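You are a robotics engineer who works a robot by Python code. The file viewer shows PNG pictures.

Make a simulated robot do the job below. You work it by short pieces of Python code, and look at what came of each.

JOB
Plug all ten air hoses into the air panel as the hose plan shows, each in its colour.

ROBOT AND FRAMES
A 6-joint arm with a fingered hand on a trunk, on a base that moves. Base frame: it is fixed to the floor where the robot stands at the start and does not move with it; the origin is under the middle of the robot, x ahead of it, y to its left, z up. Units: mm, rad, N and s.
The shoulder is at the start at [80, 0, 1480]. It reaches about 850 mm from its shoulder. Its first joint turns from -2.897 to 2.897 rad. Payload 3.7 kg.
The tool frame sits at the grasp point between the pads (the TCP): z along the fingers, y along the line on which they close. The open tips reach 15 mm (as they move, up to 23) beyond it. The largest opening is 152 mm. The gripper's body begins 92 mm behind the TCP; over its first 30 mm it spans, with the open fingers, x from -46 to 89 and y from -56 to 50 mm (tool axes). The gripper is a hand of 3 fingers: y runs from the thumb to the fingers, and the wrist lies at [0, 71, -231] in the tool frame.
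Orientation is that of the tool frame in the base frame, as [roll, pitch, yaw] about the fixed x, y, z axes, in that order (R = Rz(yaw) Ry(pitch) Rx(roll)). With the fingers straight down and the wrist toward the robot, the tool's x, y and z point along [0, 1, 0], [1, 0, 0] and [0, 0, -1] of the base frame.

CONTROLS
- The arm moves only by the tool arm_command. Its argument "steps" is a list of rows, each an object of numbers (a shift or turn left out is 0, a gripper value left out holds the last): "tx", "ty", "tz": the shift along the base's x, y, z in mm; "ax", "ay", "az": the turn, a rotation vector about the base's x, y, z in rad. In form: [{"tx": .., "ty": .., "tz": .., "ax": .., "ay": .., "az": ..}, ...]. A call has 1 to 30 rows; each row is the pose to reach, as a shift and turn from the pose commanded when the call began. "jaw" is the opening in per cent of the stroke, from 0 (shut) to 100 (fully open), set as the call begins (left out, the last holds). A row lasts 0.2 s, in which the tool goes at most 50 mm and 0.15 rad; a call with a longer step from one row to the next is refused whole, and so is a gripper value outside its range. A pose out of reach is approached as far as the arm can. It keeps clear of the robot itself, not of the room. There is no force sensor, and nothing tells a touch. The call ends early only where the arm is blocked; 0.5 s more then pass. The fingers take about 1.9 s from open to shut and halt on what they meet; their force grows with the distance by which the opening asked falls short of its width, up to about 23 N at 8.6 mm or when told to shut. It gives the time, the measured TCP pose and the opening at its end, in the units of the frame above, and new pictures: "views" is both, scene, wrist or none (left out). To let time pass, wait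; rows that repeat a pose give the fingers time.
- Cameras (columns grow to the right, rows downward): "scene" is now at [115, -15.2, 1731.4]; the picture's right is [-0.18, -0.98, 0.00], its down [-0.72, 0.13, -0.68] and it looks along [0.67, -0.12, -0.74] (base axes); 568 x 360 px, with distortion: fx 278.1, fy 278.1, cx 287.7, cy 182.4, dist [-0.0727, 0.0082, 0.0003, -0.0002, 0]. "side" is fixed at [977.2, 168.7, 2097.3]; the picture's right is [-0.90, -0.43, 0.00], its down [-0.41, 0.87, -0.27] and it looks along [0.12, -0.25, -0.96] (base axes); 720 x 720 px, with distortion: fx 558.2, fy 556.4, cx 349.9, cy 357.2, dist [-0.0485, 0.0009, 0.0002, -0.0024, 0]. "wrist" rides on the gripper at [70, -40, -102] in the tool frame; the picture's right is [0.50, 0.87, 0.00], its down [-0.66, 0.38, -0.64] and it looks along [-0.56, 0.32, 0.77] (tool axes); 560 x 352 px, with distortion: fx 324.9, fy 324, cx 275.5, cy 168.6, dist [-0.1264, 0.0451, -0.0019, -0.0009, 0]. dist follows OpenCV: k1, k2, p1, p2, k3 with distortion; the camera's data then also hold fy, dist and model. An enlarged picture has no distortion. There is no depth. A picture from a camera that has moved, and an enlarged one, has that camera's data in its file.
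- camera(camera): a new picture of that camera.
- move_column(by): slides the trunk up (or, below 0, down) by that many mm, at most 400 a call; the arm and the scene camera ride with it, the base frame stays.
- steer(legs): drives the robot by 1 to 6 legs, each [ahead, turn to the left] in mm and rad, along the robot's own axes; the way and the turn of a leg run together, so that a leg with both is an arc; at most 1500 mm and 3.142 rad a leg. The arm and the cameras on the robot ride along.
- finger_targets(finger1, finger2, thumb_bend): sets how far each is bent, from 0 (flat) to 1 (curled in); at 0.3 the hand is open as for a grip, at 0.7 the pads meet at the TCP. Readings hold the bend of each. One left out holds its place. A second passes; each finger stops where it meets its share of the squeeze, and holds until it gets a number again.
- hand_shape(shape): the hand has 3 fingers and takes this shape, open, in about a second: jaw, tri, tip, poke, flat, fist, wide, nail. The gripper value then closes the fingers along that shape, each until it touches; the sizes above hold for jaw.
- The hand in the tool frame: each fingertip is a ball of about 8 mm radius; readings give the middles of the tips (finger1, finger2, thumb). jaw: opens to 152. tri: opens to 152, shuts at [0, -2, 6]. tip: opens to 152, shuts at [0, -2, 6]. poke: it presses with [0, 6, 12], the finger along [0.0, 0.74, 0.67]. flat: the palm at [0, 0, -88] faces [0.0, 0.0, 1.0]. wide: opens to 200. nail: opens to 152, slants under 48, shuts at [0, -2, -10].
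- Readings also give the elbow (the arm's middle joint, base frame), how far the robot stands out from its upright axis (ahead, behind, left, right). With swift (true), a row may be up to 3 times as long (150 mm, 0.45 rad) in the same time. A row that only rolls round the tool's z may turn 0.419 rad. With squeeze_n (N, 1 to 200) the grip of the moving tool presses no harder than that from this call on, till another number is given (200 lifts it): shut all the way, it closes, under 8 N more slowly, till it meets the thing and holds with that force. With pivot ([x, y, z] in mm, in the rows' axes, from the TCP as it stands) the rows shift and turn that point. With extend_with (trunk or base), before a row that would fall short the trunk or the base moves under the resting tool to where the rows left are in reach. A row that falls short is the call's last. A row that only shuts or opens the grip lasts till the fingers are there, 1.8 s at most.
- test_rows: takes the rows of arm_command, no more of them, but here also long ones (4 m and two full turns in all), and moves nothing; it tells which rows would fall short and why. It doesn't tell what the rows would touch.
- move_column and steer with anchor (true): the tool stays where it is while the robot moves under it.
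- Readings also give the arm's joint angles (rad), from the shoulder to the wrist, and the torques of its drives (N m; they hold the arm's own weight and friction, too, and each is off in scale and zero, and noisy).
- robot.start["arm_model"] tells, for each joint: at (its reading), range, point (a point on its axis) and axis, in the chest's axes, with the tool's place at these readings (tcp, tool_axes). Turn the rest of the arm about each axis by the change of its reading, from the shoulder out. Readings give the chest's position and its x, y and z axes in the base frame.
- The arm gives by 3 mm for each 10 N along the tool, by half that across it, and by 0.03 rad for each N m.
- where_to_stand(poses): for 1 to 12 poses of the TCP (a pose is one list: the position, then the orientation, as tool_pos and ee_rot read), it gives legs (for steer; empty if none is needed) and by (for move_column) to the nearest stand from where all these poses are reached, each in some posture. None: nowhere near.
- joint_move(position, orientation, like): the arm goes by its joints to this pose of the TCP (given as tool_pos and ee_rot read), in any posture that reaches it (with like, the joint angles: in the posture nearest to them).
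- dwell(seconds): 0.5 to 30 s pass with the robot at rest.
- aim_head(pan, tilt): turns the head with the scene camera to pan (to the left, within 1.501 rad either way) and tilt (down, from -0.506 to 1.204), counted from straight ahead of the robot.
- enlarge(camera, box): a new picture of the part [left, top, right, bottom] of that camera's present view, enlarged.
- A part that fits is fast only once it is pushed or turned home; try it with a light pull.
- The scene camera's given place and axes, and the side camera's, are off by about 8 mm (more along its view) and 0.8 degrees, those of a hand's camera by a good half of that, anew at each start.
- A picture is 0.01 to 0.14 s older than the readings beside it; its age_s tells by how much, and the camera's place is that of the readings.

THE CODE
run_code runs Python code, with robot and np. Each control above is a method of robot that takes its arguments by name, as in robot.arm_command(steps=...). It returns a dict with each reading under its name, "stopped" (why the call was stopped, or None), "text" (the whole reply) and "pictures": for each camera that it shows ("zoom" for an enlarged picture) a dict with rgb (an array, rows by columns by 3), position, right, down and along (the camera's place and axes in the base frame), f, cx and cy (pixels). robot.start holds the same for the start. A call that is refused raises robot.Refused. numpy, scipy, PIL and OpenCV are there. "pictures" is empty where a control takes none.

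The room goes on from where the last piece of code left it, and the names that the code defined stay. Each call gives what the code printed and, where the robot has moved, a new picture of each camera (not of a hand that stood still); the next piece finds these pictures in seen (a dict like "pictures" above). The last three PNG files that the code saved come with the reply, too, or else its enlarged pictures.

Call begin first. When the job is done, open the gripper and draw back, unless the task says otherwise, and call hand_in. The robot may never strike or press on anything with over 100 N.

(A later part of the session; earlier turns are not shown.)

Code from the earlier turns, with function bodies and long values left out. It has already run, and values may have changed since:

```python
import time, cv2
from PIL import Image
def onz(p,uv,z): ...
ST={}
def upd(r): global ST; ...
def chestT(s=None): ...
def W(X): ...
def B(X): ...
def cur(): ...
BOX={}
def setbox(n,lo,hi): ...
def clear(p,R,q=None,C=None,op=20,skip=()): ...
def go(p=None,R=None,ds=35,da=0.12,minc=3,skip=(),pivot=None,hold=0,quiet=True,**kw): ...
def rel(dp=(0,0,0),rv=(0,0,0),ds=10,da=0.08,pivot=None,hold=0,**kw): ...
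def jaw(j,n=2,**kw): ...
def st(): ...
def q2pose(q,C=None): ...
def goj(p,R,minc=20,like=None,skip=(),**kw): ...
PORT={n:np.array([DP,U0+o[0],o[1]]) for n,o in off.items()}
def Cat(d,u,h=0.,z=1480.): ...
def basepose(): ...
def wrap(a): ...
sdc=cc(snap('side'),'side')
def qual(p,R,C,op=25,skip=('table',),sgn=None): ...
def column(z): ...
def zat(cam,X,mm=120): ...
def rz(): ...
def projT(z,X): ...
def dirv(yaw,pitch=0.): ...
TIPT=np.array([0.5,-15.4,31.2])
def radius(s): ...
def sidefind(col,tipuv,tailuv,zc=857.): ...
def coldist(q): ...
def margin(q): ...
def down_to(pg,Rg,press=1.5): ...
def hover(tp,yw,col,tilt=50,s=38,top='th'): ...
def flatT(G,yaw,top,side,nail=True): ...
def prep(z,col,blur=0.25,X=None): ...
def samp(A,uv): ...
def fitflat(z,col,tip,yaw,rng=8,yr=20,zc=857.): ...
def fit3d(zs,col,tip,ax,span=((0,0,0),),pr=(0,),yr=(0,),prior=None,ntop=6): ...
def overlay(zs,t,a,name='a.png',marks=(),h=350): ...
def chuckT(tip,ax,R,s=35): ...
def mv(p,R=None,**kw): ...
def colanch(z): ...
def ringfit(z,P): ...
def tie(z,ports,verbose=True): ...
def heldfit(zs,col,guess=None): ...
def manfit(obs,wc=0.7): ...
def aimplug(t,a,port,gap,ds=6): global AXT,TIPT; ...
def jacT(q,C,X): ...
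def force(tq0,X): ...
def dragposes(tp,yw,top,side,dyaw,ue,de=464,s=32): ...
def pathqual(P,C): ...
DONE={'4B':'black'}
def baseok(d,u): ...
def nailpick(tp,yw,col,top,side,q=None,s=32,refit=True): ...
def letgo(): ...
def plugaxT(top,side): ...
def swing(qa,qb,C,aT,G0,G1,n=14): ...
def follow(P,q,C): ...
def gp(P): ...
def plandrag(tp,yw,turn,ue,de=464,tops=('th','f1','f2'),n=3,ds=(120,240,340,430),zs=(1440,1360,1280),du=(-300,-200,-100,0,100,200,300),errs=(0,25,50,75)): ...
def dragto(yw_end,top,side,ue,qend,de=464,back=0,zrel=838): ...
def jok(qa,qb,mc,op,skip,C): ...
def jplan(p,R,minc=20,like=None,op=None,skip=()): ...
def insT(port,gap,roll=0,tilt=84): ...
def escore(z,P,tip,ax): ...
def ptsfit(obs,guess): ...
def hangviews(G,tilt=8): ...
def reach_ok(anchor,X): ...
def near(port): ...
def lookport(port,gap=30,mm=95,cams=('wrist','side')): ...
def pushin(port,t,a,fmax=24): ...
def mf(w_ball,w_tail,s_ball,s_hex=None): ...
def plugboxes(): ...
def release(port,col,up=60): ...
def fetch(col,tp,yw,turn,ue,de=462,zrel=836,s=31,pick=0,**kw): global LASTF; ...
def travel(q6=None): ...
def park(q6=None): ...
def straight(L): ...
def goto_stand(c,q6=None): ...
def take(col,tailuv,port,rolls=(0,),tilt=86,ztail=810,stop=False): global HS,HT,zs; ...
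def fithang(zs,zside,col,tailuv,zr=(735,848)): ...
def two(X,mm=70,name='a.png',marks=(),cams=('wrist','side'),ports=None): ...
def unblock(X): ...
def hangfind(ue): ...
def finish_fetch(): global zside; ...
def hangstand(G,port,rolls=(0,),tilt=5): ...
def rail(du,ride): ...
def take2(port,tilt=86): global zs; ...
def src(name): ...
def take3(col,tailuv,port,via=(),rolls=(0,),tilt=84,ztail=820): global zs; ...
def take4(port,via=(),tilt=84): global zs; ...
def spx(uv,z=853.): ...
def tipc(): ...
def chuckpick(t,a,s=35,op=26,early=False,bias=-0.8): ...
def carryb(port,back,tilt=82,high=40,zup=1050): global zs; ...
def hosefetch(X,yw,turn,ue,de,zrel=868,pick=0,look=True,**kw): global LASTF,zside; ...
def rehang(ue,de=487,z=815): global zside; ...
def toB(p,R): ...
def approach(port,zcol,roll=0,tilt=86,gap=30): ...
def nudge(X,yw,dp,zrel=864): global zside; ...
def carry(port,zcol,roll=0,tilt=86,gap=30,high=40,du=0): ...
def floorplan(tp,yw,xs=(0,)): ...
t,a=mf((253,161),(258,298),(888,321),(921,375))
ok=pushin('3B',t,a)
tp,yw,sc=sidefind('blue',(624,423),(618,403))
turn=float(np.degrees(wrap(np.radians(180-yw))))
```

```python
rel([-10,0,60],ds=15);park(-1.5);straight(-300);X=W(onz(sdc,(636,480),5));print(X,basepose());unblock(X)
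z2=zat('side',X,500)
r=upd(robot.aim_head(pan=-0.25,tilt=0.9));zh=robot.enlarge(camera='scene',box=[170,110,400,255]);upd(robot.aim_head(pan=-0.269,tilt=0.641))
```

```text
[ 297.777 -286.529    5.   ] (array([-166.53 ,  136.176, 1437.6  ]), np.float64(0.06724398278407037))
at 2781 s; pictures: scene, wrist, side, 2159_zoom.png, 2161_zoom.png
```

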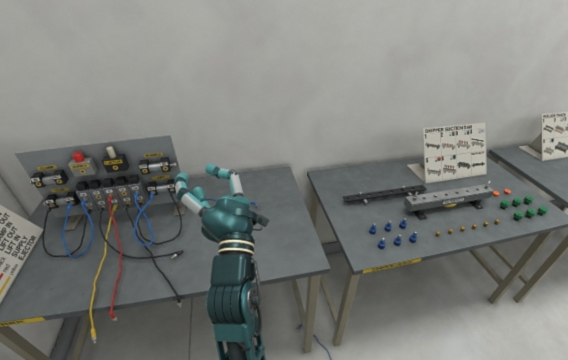

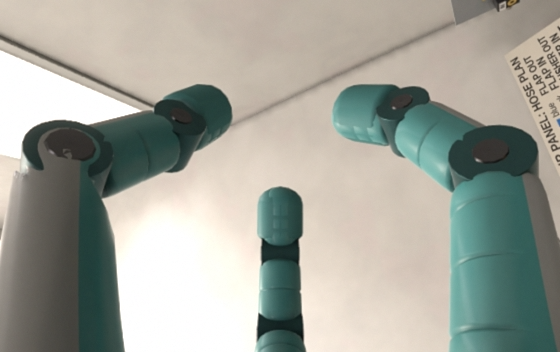

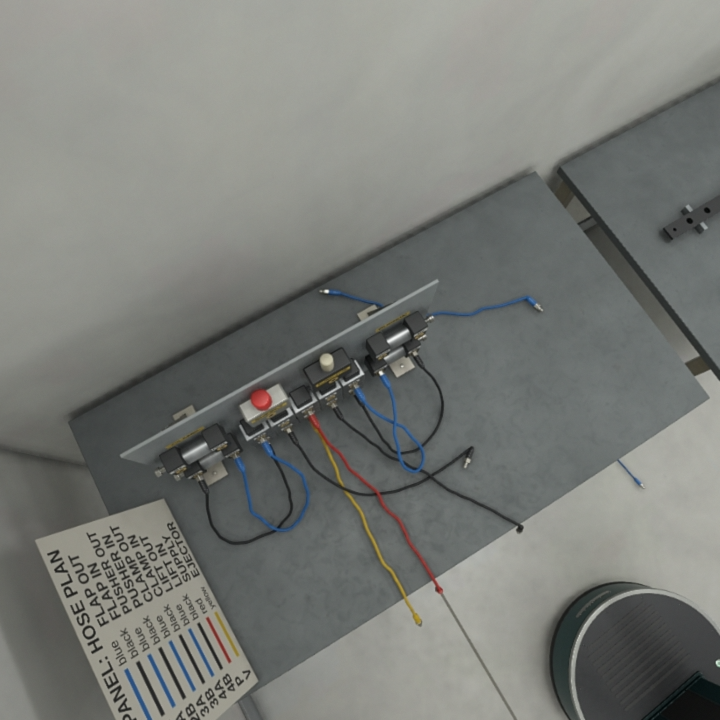

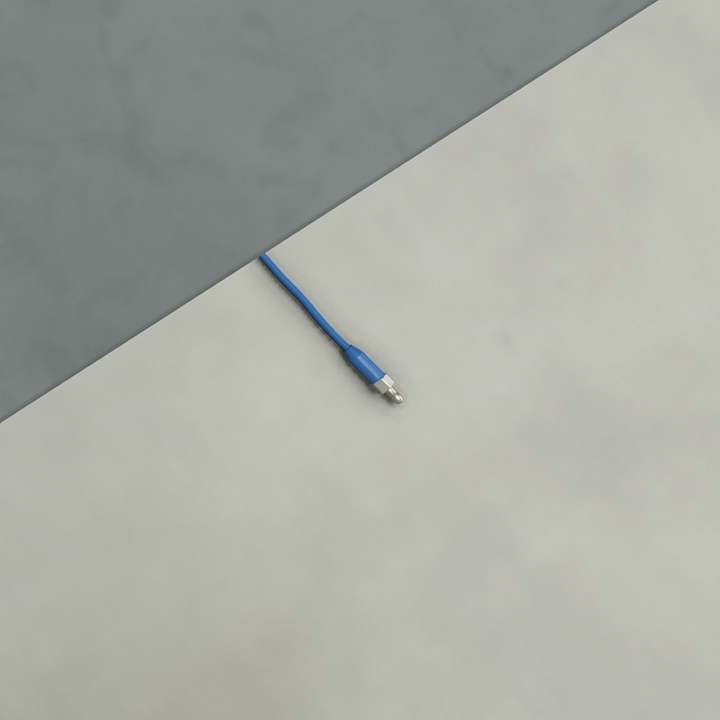

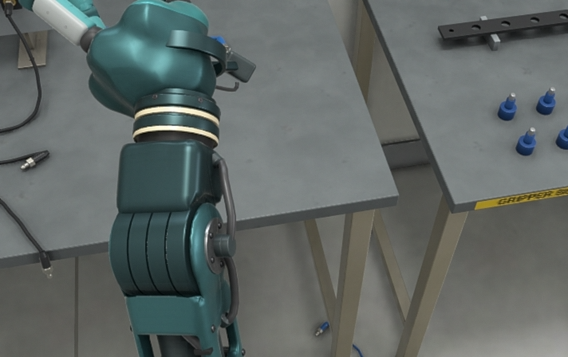

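```python
t0=W(onz(z2,(403,403),7));t1=W(onz(z2,(347,347),7));print(t0,t1)
zs2=zat('side',(t0+t1)/2,200);yw0=np.degrees(np.arctan2(*(t0-t1)[[1,0]]))
tp,yw,sc=fitflat(zs2,'blue',t0,yw0,rng=8,yr=15,zc=7.);print(tp,yw,sc)
G=tp-dirv(yw)*31;b,h=basepose();hd=np.arctan2(G[1]-b[1],G[0]-b[0]);D=np.hypot(*(G-b)[:2])
upd(robot.steer(legs=[[0,float(hd-h)]]));print(basepose(),D)
fo=floorplan(tp,yw,[round(D-x) for x in (450,430,410)])
```

```text
[ 255.307 -294.884    7.   ] [ 307.972 -284.607    7.   ]
[ 256.759 -294.204    7.   ] -168.48096967338356 0.86
(array([-162.646,  135.773, 1438.7  ]), np.float64(-0.7488447853967944)) 618.0674413012842
(0.3, 168, 450, 'th', 1, 690, array([-0.13,  0.14,  0.  ,  1.04, -0.69, -0.76, -1.98]))
(0.3, 168, 450, 'f2', -1, 690, array([ 0.12,  0.14,  0.  ,  1.04,  0.59, -0.64,  2.22]))
(0.3, 188, 430, 'th', 1, 690, array([-0.13,  0.07,  0.  ,  1.13, -0.68, -0.78, -1.99]))
(0.3, 188, 430, 'th', 1, 706, array([-0.13,  0.11,  0.  ,  1.02, -0.74, -0.72, -1.92]))
(0.3, 188, 430, 'f2', -1, 690, array([ 0.12,  0.07,  0.  ,  1.13,  0.58, -0.67,  2.23]))
(0.3, 188, 430, 'f2', -1, 706, array([ 0.12,  0.1 ,  0.  ,  1.02,  0.64, -0.6 ,  2.15]))
(0.3, 208, 410, 'th', 1, 690, array([-0.14,  0.01,  0.  ,  1.2 , -0.67, -0.79, -2.  ]))
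(0.3, 208, 410, 'th', 1, 706, array([-0.14,  0.04,  0.  ,  1.1 , -0.73, -0.74, -1.93]))
(0.3, 208, 410, 'th', 1, 725, array([-0.14,  0.09,  0.  ,  0.95, -0.81, -0.66, -1.82]))
(0.3, 208, 410, 'f2', -1, 690, array([ 0.13,  0.01,  0.  ,  1.21,  0.57, -0.68,  2.23]))
at 2784 s; pictures: scene, wrist, side, 2164_zoom.png
```

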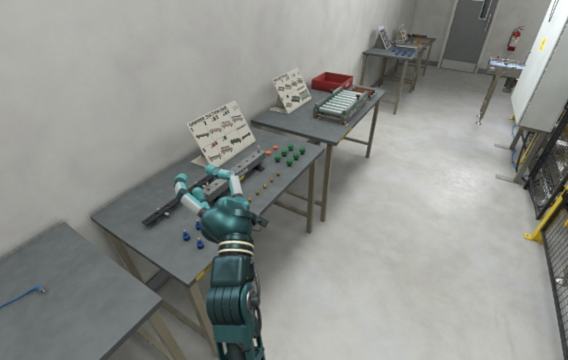

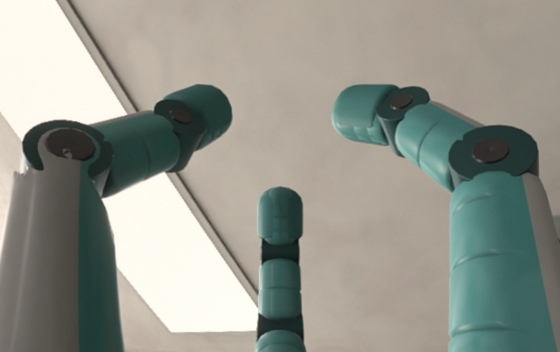

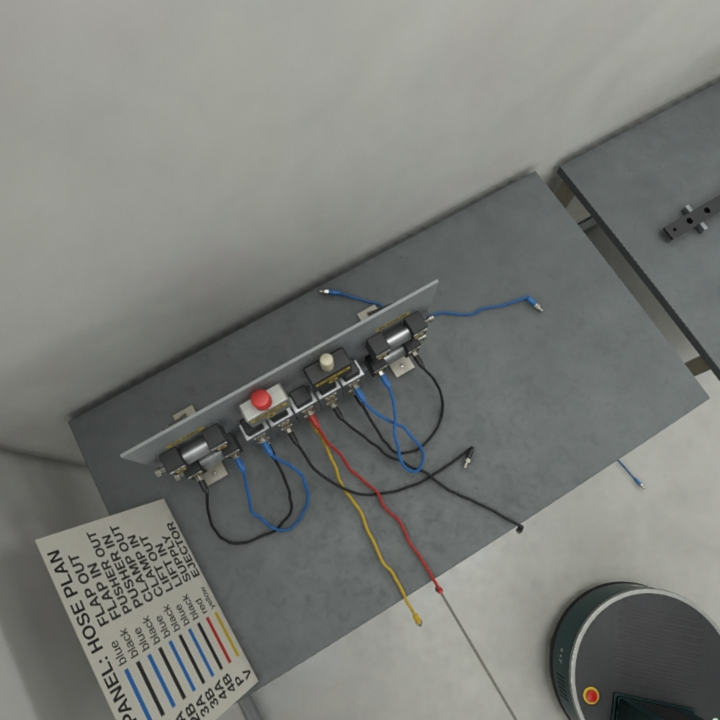

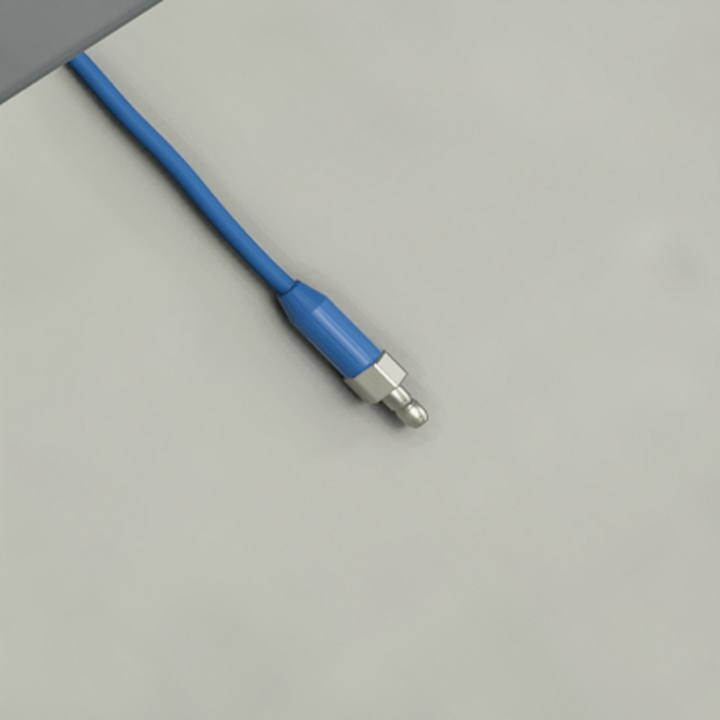

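```python
upd(robot.hand_shape(shape='nail'));jaw(22,n=2,squeeze_n=200)
top,side='f2',-1;G=tp-dirv(yw)*31;G[2]=8.8
b,h=basepose();x=192;pg,Rg=flatT(G,yw,top,side);C=Cat(b[0]+x*np.cos(h),b[1]+x*np.sin(h),np.degrees(h),728);m,qf=qual(pg+[0,0,120],Rg,C);print(m,qf)
goj(*q2pose(qf),like=qf);straight(x)
setbox('floor',np.array([-3000,-3000,-200.]),np.array([3000,3000,0.]));okk=True
for z in (1380,1300,1060,760,728):
    C2=Cat(*basepose()[0][:2],np.degrees(basepose()[1]),z);q=np.array(ST['joint angles']);c=clear(*q2pose(q,C2),q,C2,33);print(z,c)
    if c[0]<60:okk=False
del BOX['floor']
if okk:
    for z in (1060,728):column(z)
    zw=zat('wrist',G,160);t2,y2,sc=fitflat(zw,'blue',tp,yw,rng=10,yr=15,zc=7.);print(t2,y2,sc)
    if sc>0.6:tp,yw=t2,y2
    G=tp-dirv(yw)*31;G[2]=8.8;pg,Rg=flatT(G,yw,top,side);dp=B(pg-[0,0,4])-np.array(ST['tool_pos'])
    tr=robot.test_rows(steps=[dict(tx=dp[0]*k,ty=dp[1]*k,tz=dp[2]*k) for k in (0.3,0.6,0.8,1)])['text'];print(tr[:200],qual(pg-[0,0,4],Rg,chestT()))
    if 'would fall short' not in tr: print(nailpick(tp,yw,'blue',top,side,np.array(ST['joint angles']),s=31))
```

```text
0.45 [ 0.125 -0.028  0.     1.593  0.415 -0.986  2.463]
1380 (134.1, 'table2', 24)
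1300 (141.9, 'table2', 27)
1060 (230.6, 'table2', 38)
760 (137.8, 'floor', 9)
728 (105.8, 'floor', 9)
[ 262.126 -290.533    7.   ] -173.0357987959583 0.8
would fall short: row 4 (row 4: the arm would meet the robot's body; short by 17.0 mm and 0.0 rad; no clear posture reaches the last pose from here; with extend_with the robot looks for a place from w (np.float64(0.27468911223926457), array([ 0.091,  0.124,  0.   ,  0.908,  0.651, -0.467,  2.199]))
at 2809 s; pictures: scene, wrist, side, 2176_zoom.png
```

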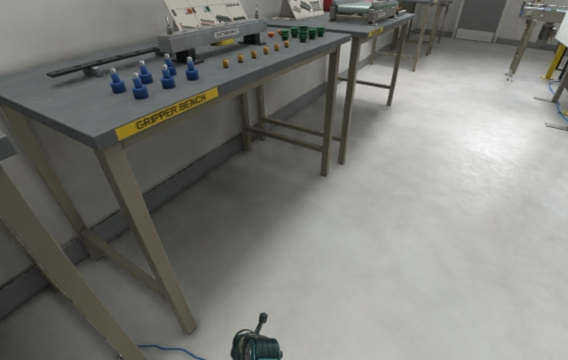

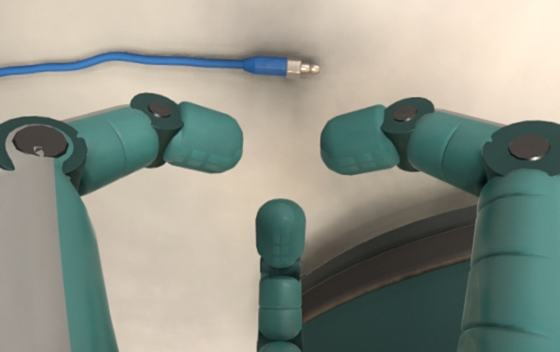

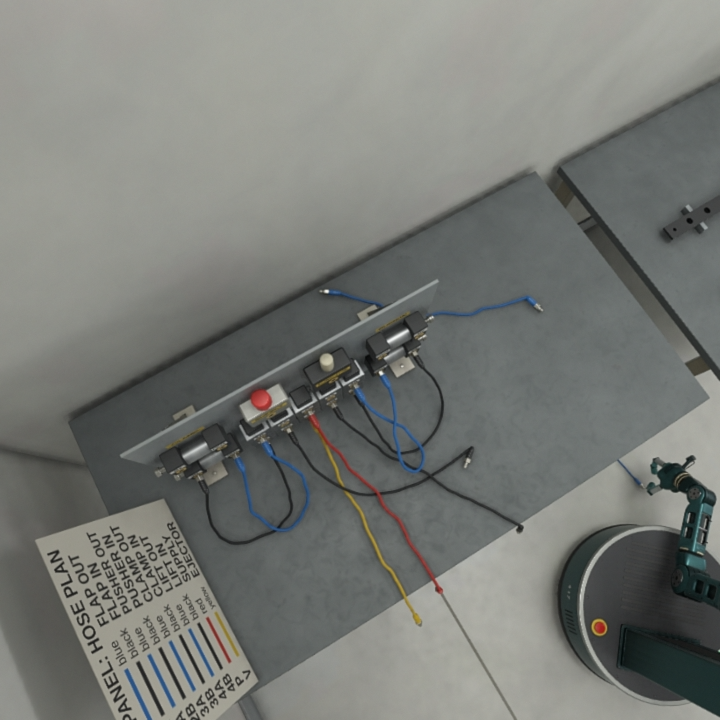

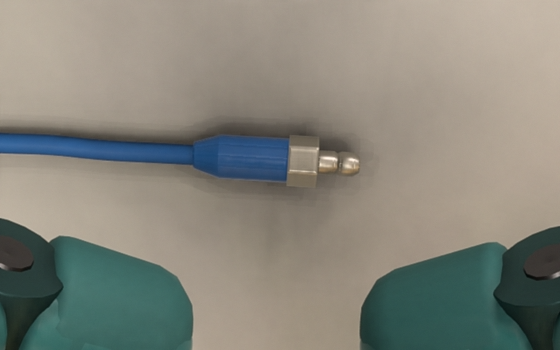

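```python
for x in (-24,-12):
    straight(x);dp=B(pg-[0,0,4])-np.array(ST['tool_pos'])
    tr=robot.test_rows(steps=[dict(tx=dp[0]*k,ty=dp[1]*k,tz=dp[2]*k) for k in (0.3,0.6,0.8,1)])['text'];print(tr[:200],qual(pg-[0,0,4],Rg,chestT()))
    if 'would fall short' not in tr:
        print(nailpick(tp,yw,'blue',top,side,np.array(ST['joint angles']),s=31));break
```

```text
every row is in reach
fingertips at the last pose, as now bent (base frame): [[57.0, -408.0, 5.0], [91.0, -381.0, 5.0], [96.0, -424.0, 5.0]] (np.float64(0.18936514966262488), array([ 0.083,  0.219,  0.   ,  0.766,  0.707, -0.426,  2.142]))
wrist fit [-0.9 -1.9  0. ] 0.8 0.66
tips [8.5 8.1 7.8] [[14.7, -11.0], [18.2, -10.2], [14.8, -10.3]]
True
at 2820 s; pictures: scene, wrist, side, a.png
```

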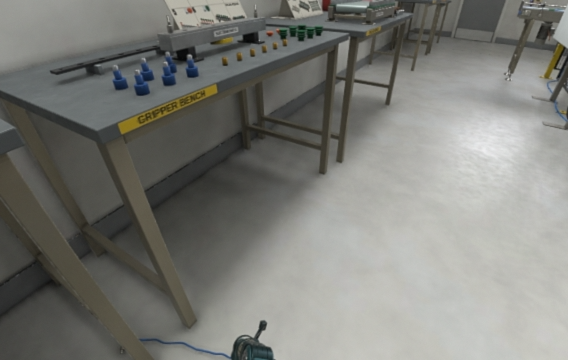

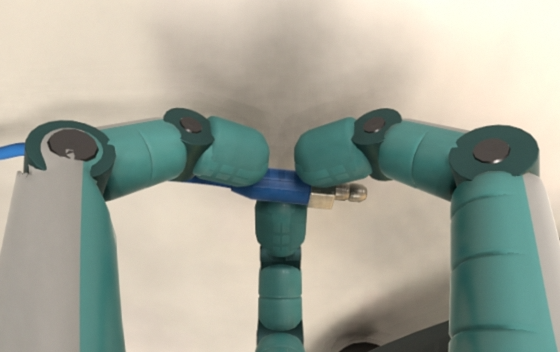

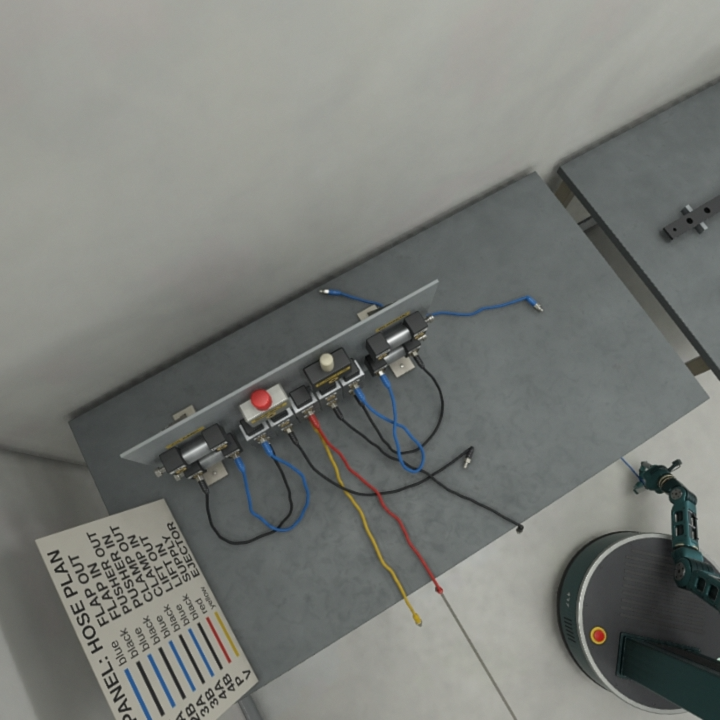

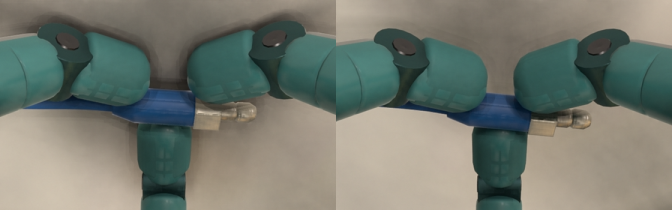

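```python
rel([0,0,40],ds=10);jaw(0,n=1,squeeze_n=10)
for k in range(3):upd(robot.steer(legs=[[0,-0.17]]));print(rz())
print(cur()[0]);upd(robot.aim_head(pan=0.7,tilt=0.85))
```

```text
[[13.8, -10.8], [18.0, -10.7], [14.8, -10.3]]
[[14.6, -11.0], [18.0, -10.7], [14.8, -10.3]]
[[14.4, -11.6], [18.0, -10.7], [14.8, -10.3]]
[  99.661 -411.794   75.9  ]
at 2828 s; pictures: scene, wrist, side
```

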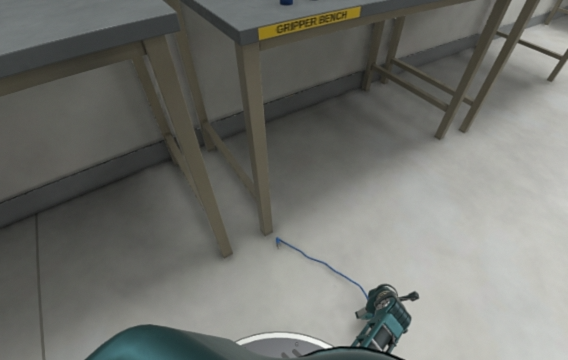

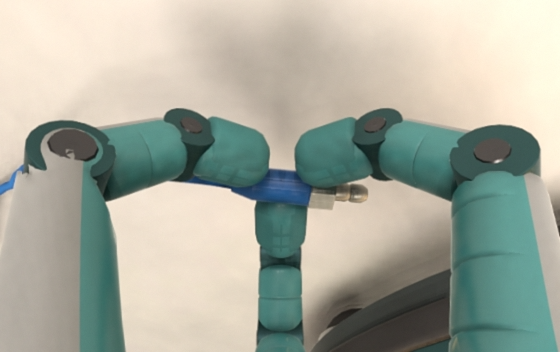

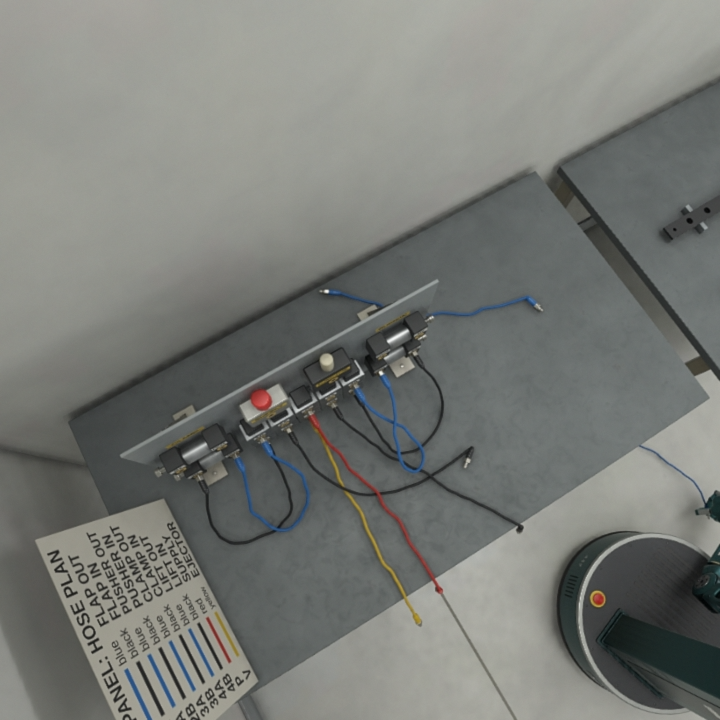

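```python
upd(robot.aim_head(pan=-0.269,tilt=0.641))
rel([0,0,60],ds=10);column(1090);column(1440);print(rz(),cur()[0])
b,h=basepose();straight(-(232-b[1])/abs(np.sin(h)));b,h=basepose();upd(robot.steer(legs=[[0,float(-h)]]));b,h=basepose();print(b,np.degrees(h),cur()[0],rz(),ST['joint angles'])
for yy in (-70,-55,-40,-25):
    print(yy,[(round(float(m),2),None if qq is None else round(float(qq[6]),1)) for m,qq in (qual(*flatT(np.array([b[0]+490*np.cos(h),b[1]+490*np.sin(h),zz_]),yy,top,side),chestT()) for zz_ in (866,935))])
```

```text
[[13.8, -10.7], [18.0, -10.7], [14.0, -11.1]] [ 100.601 -411.042  851.4  ]
[-104.938  232.966 1440.8  ] -1.2221721669874908 [345.518 222.35  850.9  ] [[14.4, -11.0], [18.0, -10.7], [14.0, -11.1]] [0.077, 0.019, 0.0, 1.616, 0.314, -1.005, 2.635]
-70 [(0.44, 1.5), (0.25, 1.7)]
-55 [(0.33, 1.3), (0.11, 1.5)]
-40 [(0.22, 1.1), (-1.0, None)]
-25 [(0.13, 0.9), (-1.0, None)]
at 2850 s; pictures: scene, wrist, side
```

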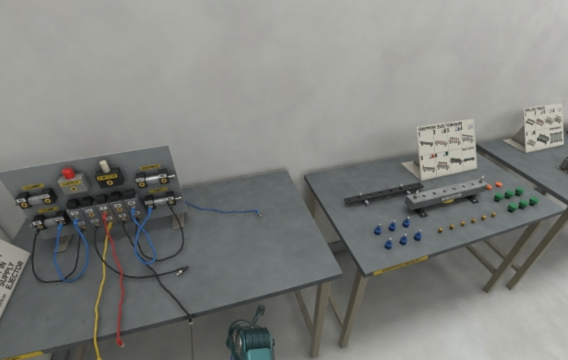

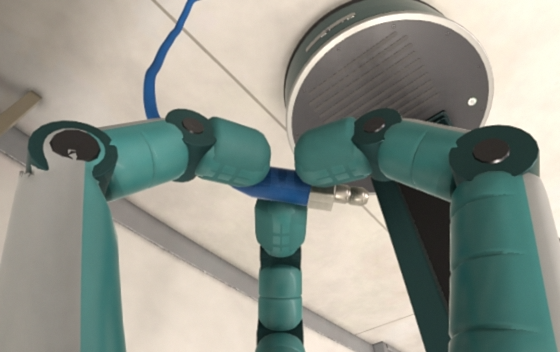

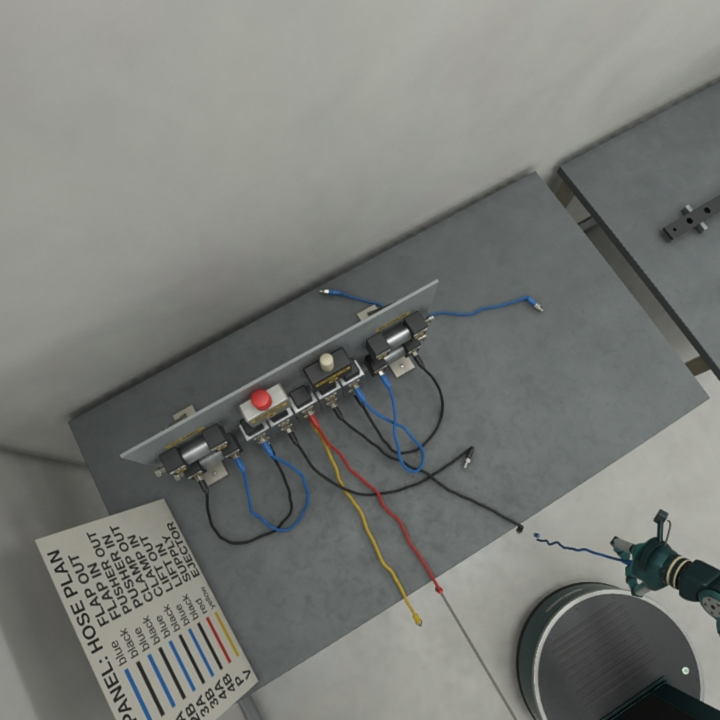

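```python
b,h=basepose();Gc=np.array([b[0]+480,185,925.])
go(*flatT(np.array([350,205,915.]),-95,top,side),ds=12,da=0.07);go(*flatT(Gc,-55,top,side),ds=12,da=0.07);print(rz(),ST['joint angles'])
q=np.array(ST['joint angles']);C2=Cat(b[0]+560*np.cos(h),b[1]+560*np.sin(h),np.degrees(h),b[2]);print(q2pose(q,C2)[0],clear(*q2pose(q,C2),q,C2,20,skip=('table',)),baseok(b[0]+560,b[1]+560*np.sin(h)))
straight(250);straight(210);print(rz());rel([0,0,-25],ds=10);straight(932-cur()[0][0]);p,R=cur();go([p[0],p[1],858],R,ds=8,skip=('table',));print(cur()[0],rz(),basepose())
z=zat('side',np.array([490,240,820.]),260)
```

```text
[[13.9, -11.6], [18.0, -10.7], [14.0, -11.1]] [0.251, 0.386, 0.0, 1.349, 0.698, -1.929, 1.393]
[938.06  175.651 915.648] (123.3, 'panel', 31) True
[[15.0, -11.7], [18.0, -10.7], [14.0, -11.1]]
[931.572 172.355 857.4  ] [[14.0, -10.7], [18.0, -10.7], [14.0, -11.1]] (array([ 451.451,  219.062, 1439.1  ]), np.float64(-0.023993272888406605))
at 2870 s; pictures: scene, wrist, side, 2220_zoom.png
```

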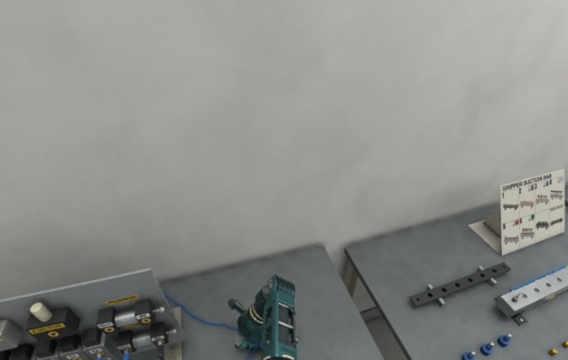

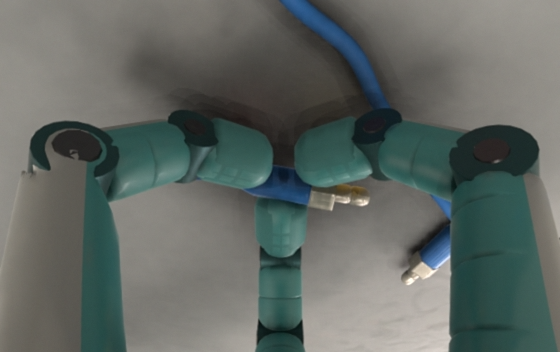

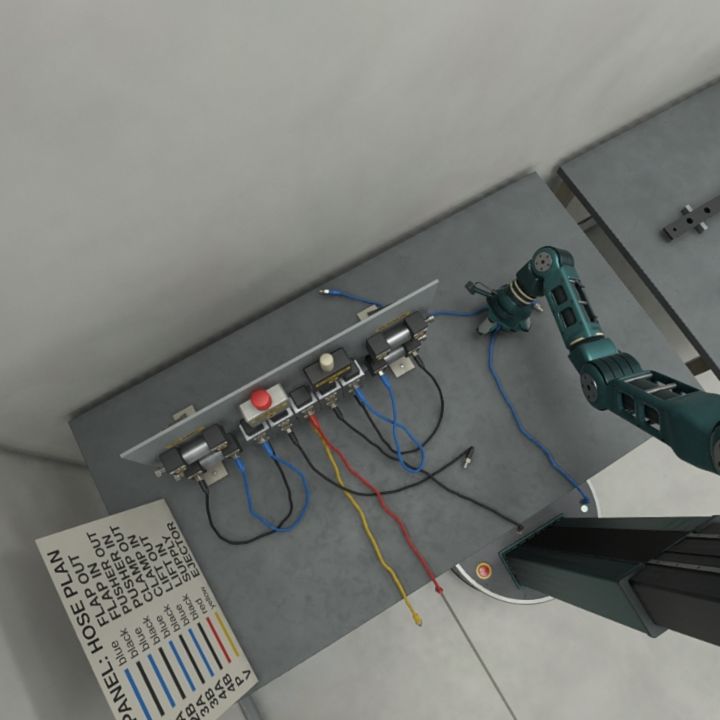

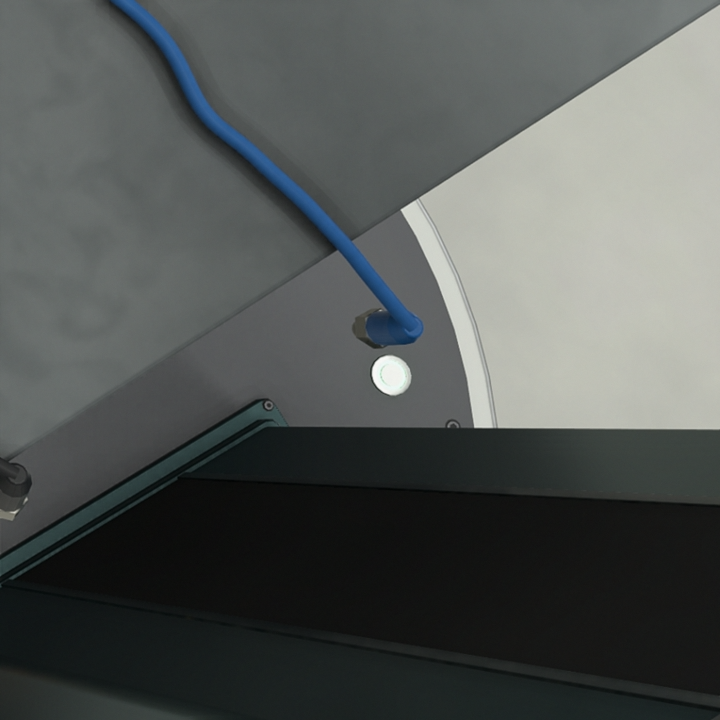

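```python
rel([0,0,-4],ds=5);letgo();upd(robot.hand_shape(shape='jaw'));jaw(24,n=2);park(-1.5);straight(-315);zside=hangfind(215)
```

```text
at 2891 s; pictures: scene, wrist, side, c.png
```

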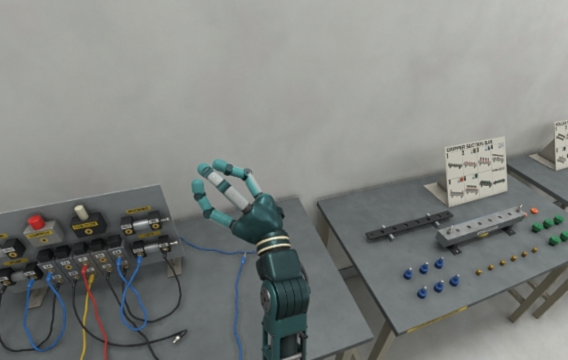

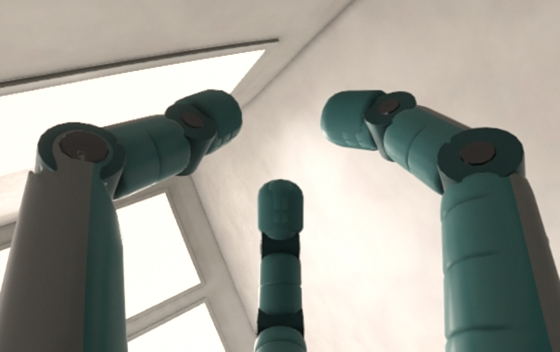

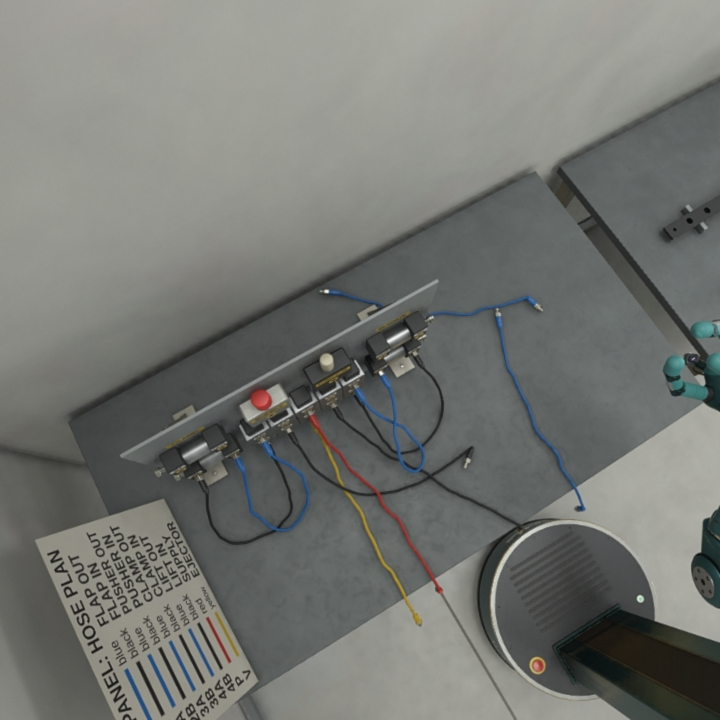

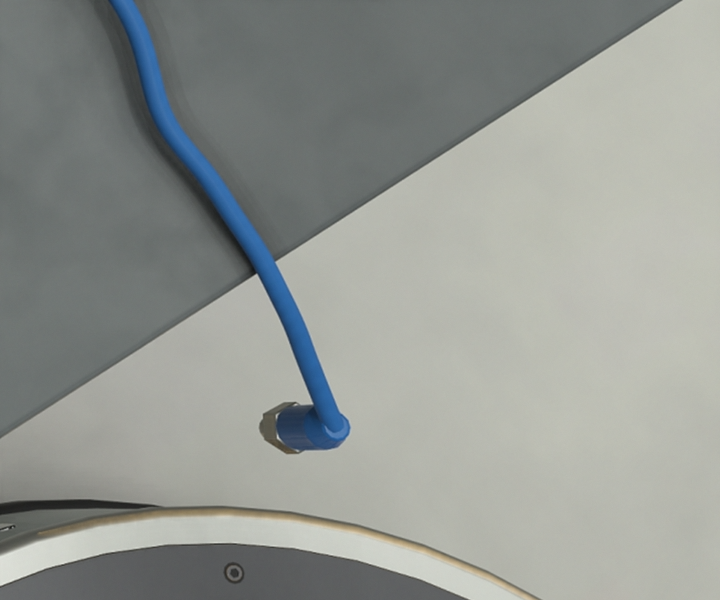

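```python
APPOFF=np.array([0,0,25.]);PULL=260
take3('blue',(333,428),'3A',tilt=82,ztail=825)
```

```text
(0.32, 0.45, (130, 387, 0, 1440), 1240, 0, 0)
base [ 134.  390. 1440.] -0.5
hang tip [480.2 235.5 772.8] dir [ 12.5 -88.4] [0.59 0.65 0.39]
check the fit
tilt -2 misalign 0
 grip [[10.8, 6.5], [13.7, 5.7], [10.1, 5.0]] [-1.5  1.5] 11.7
[[10.8, 6.5], [13.7, 5.7], [10.1, 5.0]] 8.3
[[10.8, 6.5], [13.7, 5.7], [8.7, 3.8]] [-0.36   0.581  0.     1.515  0.34  -1.009  0.922]
wrist [('3A', np.float64(1.0))] [-0.7 -0.7 -1.3]
side [('3A', np.float64(0.89))] [-0.2  0.7 -0.1]
at 2945 s; pictures: scene, wrist, side, c.png, b.png, a.png
```

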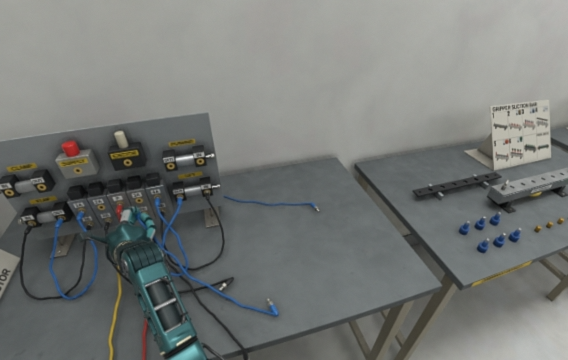

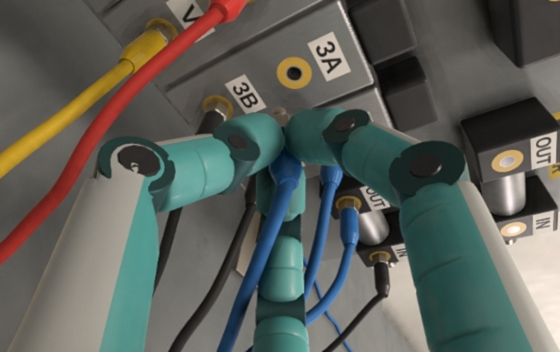

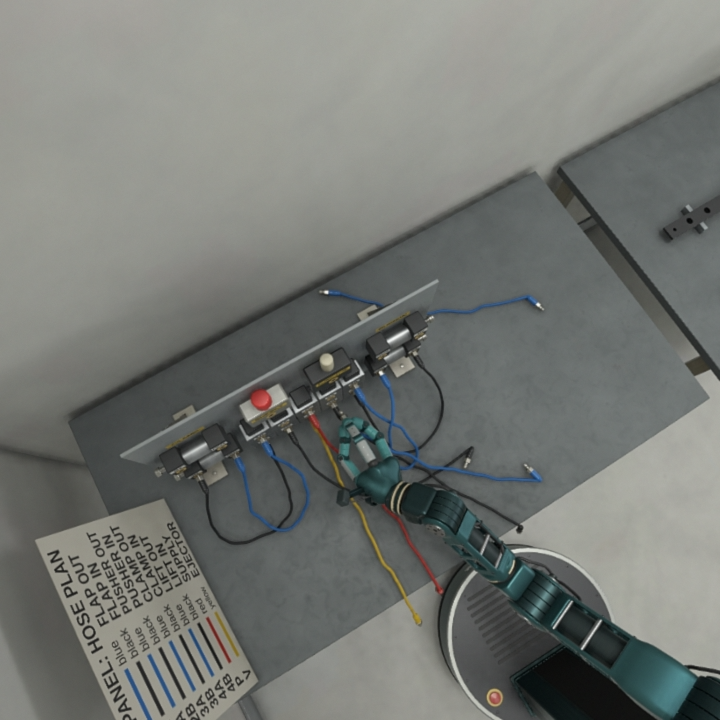

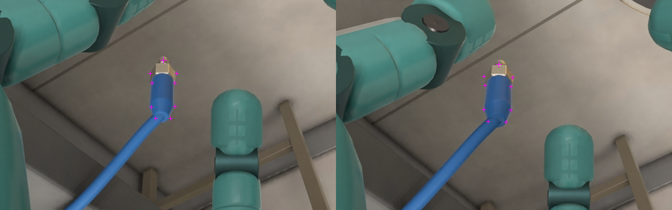

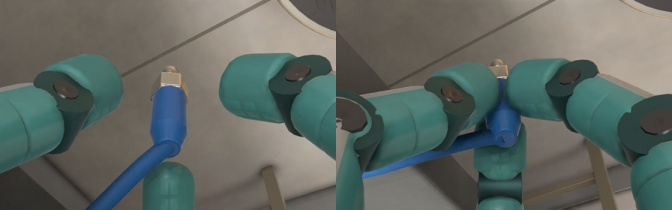

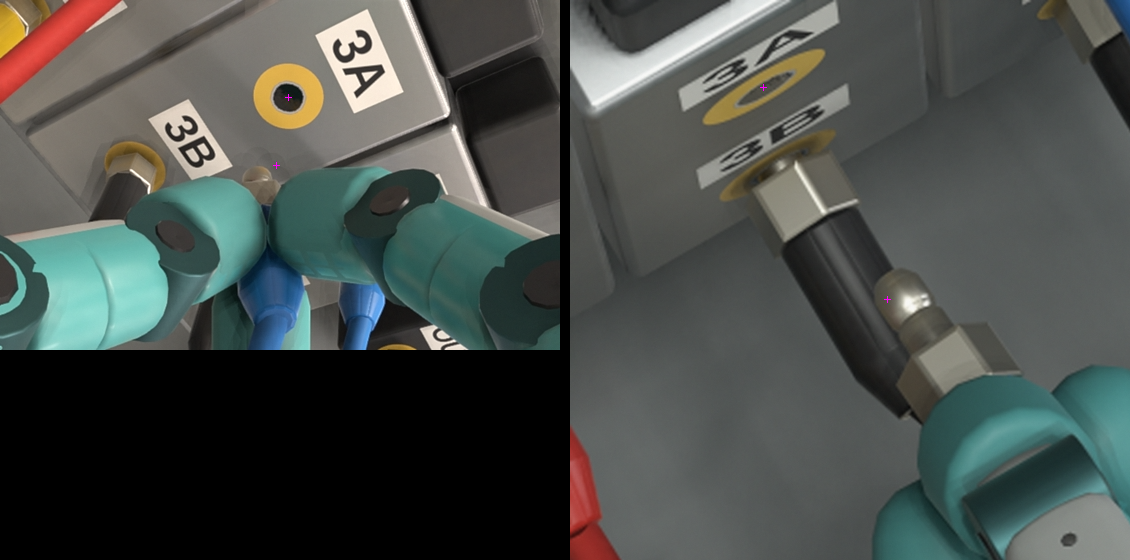

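```python
code='''
def pushin(port,t,a,fmax=24):
    P=PORT[port];pt,Rt=aimplug(t,a,port,6);e=pt-cur()[0]
    if np.linalg.norm(e[1:])>1.3:rel(np.r_[0,e[1:]]*0.7,hold=1)
    if np.mean([x[0] for x in rz()])<9.3:print('LOST');return False
    tq0=np.array(ST['joint torques']);log=[];ok=False;peak=0
    def state():
        p1,R1=cur();tt=p1+R1@TIPT;F=force(tq0,tt);log.append((round(float(tt[0]-P[0]),1),round(float(F[0]))));return tt[0]-P[0],F
    tot=0
    for i in range(20):
        s=4 if i<2 else 2.5;rel([s,0,0],hold=1);tot+=s;dep,F=state()
        if dep<5 and F[0]>14:print('BLOCKED',log);rel([-tot,0,0],ds=4,hold=1);return False
        if F[0]>fmax and dep>12.5:ok=True;break
        if F[0]>fmax+14 or dep>20:break
    print('push',log,'lat',np.round((cur()[0]+cur()[1]@TIPT-P)[1:],1),np.round(F[1:],1));log=[];d1=dep
    rel([-max(F[0],0)*0.42,0,0],ds=3,hold=1);state()
    for i in range(7):
        rel([-2.5,0,0],hold=1);dep,F=state()
        if F[0]<-6.5 or dep<d1-6:break
    print('pull',log);held=F[0]<-6.5 and dep>d1-5;log=[]
    if not held:rel([5,0,0],hold=1);return False
    rel([6,0,0],ds=3,hold=1);state()
    for i in range(8):
        rel([2.5,0,0],hold=1);dep,F=state()
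        if F[0]>19:break
    rel([-max(F[0]-4,0)*0.4,0,0],ds=3,hold=1);state();print('again',log)
    return ok and held
'''
open('lib33.py','w').write(code);exec(code)
t,a=mf((257,180),(272,317),(903,296),(940,351)); ok=pushin('3A',t,a)
print(ok,rz())
if ok:
    release('3A','blue'); park(0)
```

```text
tip [ 913.8  604.6 1000.9] dir [ 3.  -9.8] s 36.9 off [-0.   1.5  0.4] rel tool 3.4 res [ 0.1  0.3 -0.4 -0.3  0.  -0.1  0.1  0.4]
push [(-1.6, -1), (1.8, 1), (4.0, 5), (3.7, 9), (6.6, 2), (8.5, 12), (8.4, 16), (9.4, 19), (14.5, 12), (14.9, 21), (15.2, 25)] lat [0.2 1.2] [3.3 0.8]
pull [(14.0, 3), (13.6, -4), (12.7, -8)]
again [(13.2, 9), (13.2, 4), (14.7, 14), (15.1, 18), (14.5, 21), (14.0, 9)]
True [[11.1, 5.0], [14.5, 6.1], [8.1, 3.9]]
at 2974 s; pictures: scene, wrist, side, c.png
```

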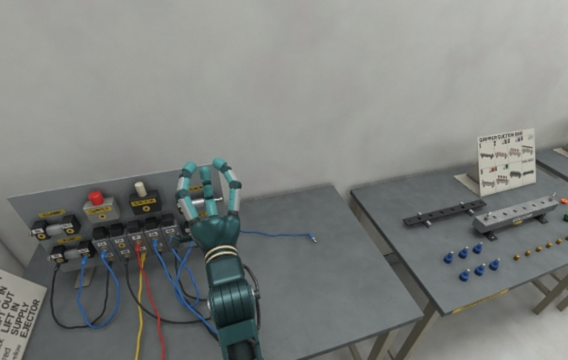

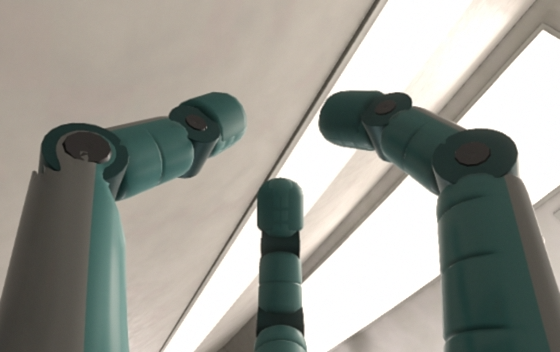

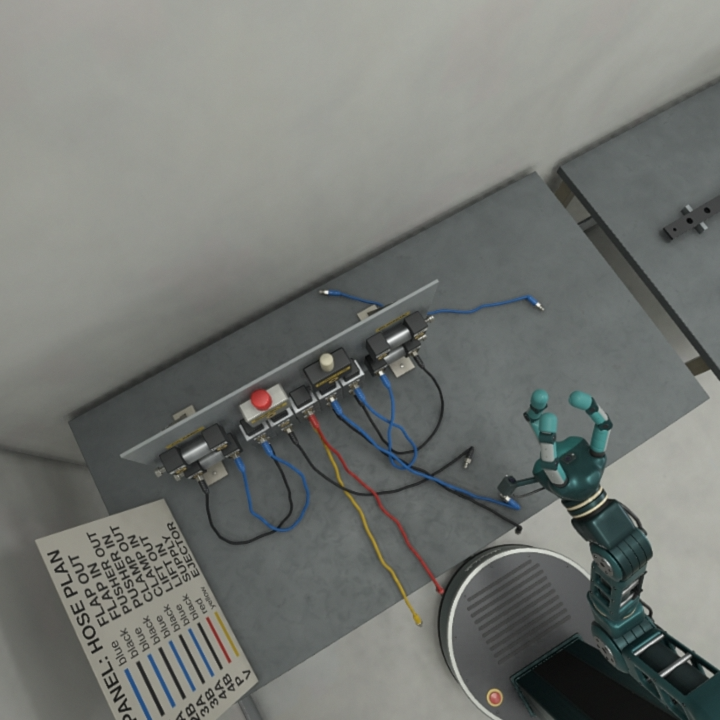

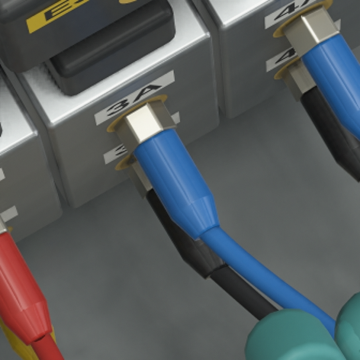

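```python
def seatview(ports,name,mm=64,sz=360):
    ims=[]
    for n in ports:
        P=PORT[n];z=zat('side',P-[18,0,0],mm);im=cv2.resize(z['rgb'],(sz,sz),interpolation=cv2.INTER_AREA).copy();k=sz/z['rgb'].shape[0]
        for s,col in ((0,(255,0,255)),(9,(0,255,0)),(36.8,(0,255,255))):
            for du in (-11,11):
                a=projT(z,np.array([P+[-s,du,0],P+[-s,du*1.45,0]]))*k
                cv2.line(im,tuple(int(round(x)) for x in a[0]),tuple(int(round(x)) for x in a[1]),col,1,cv2.LINE_AA)
        cv2.putText(im,n,(5,sz-8),cv2.FONT_HERSHEY_SIMPLEX,0.7,(255,255,255),2);ims.append(im)
    while len(ims)%3:ims.append(np.zeros_like(ims[0]))
    Image.fromarray(np.vstack([np.hstack(ims[i:i+3]) for i in range(0,len(ims),3)])).save(name)
ks=list(DONE);print(ks)
seatview(ks[:6],'a.png');seatview(ks[6:],'b.png')
```

```text
['4B', 'LIFT_IN', '4A', 'LIFT_OUT', '1B', 'FLAP_IN', 'V', '1A', 'FLAP_OUT', '2B', 'P', '3B', '3A']
at 2974 s; pictures: a.png, b.png
```

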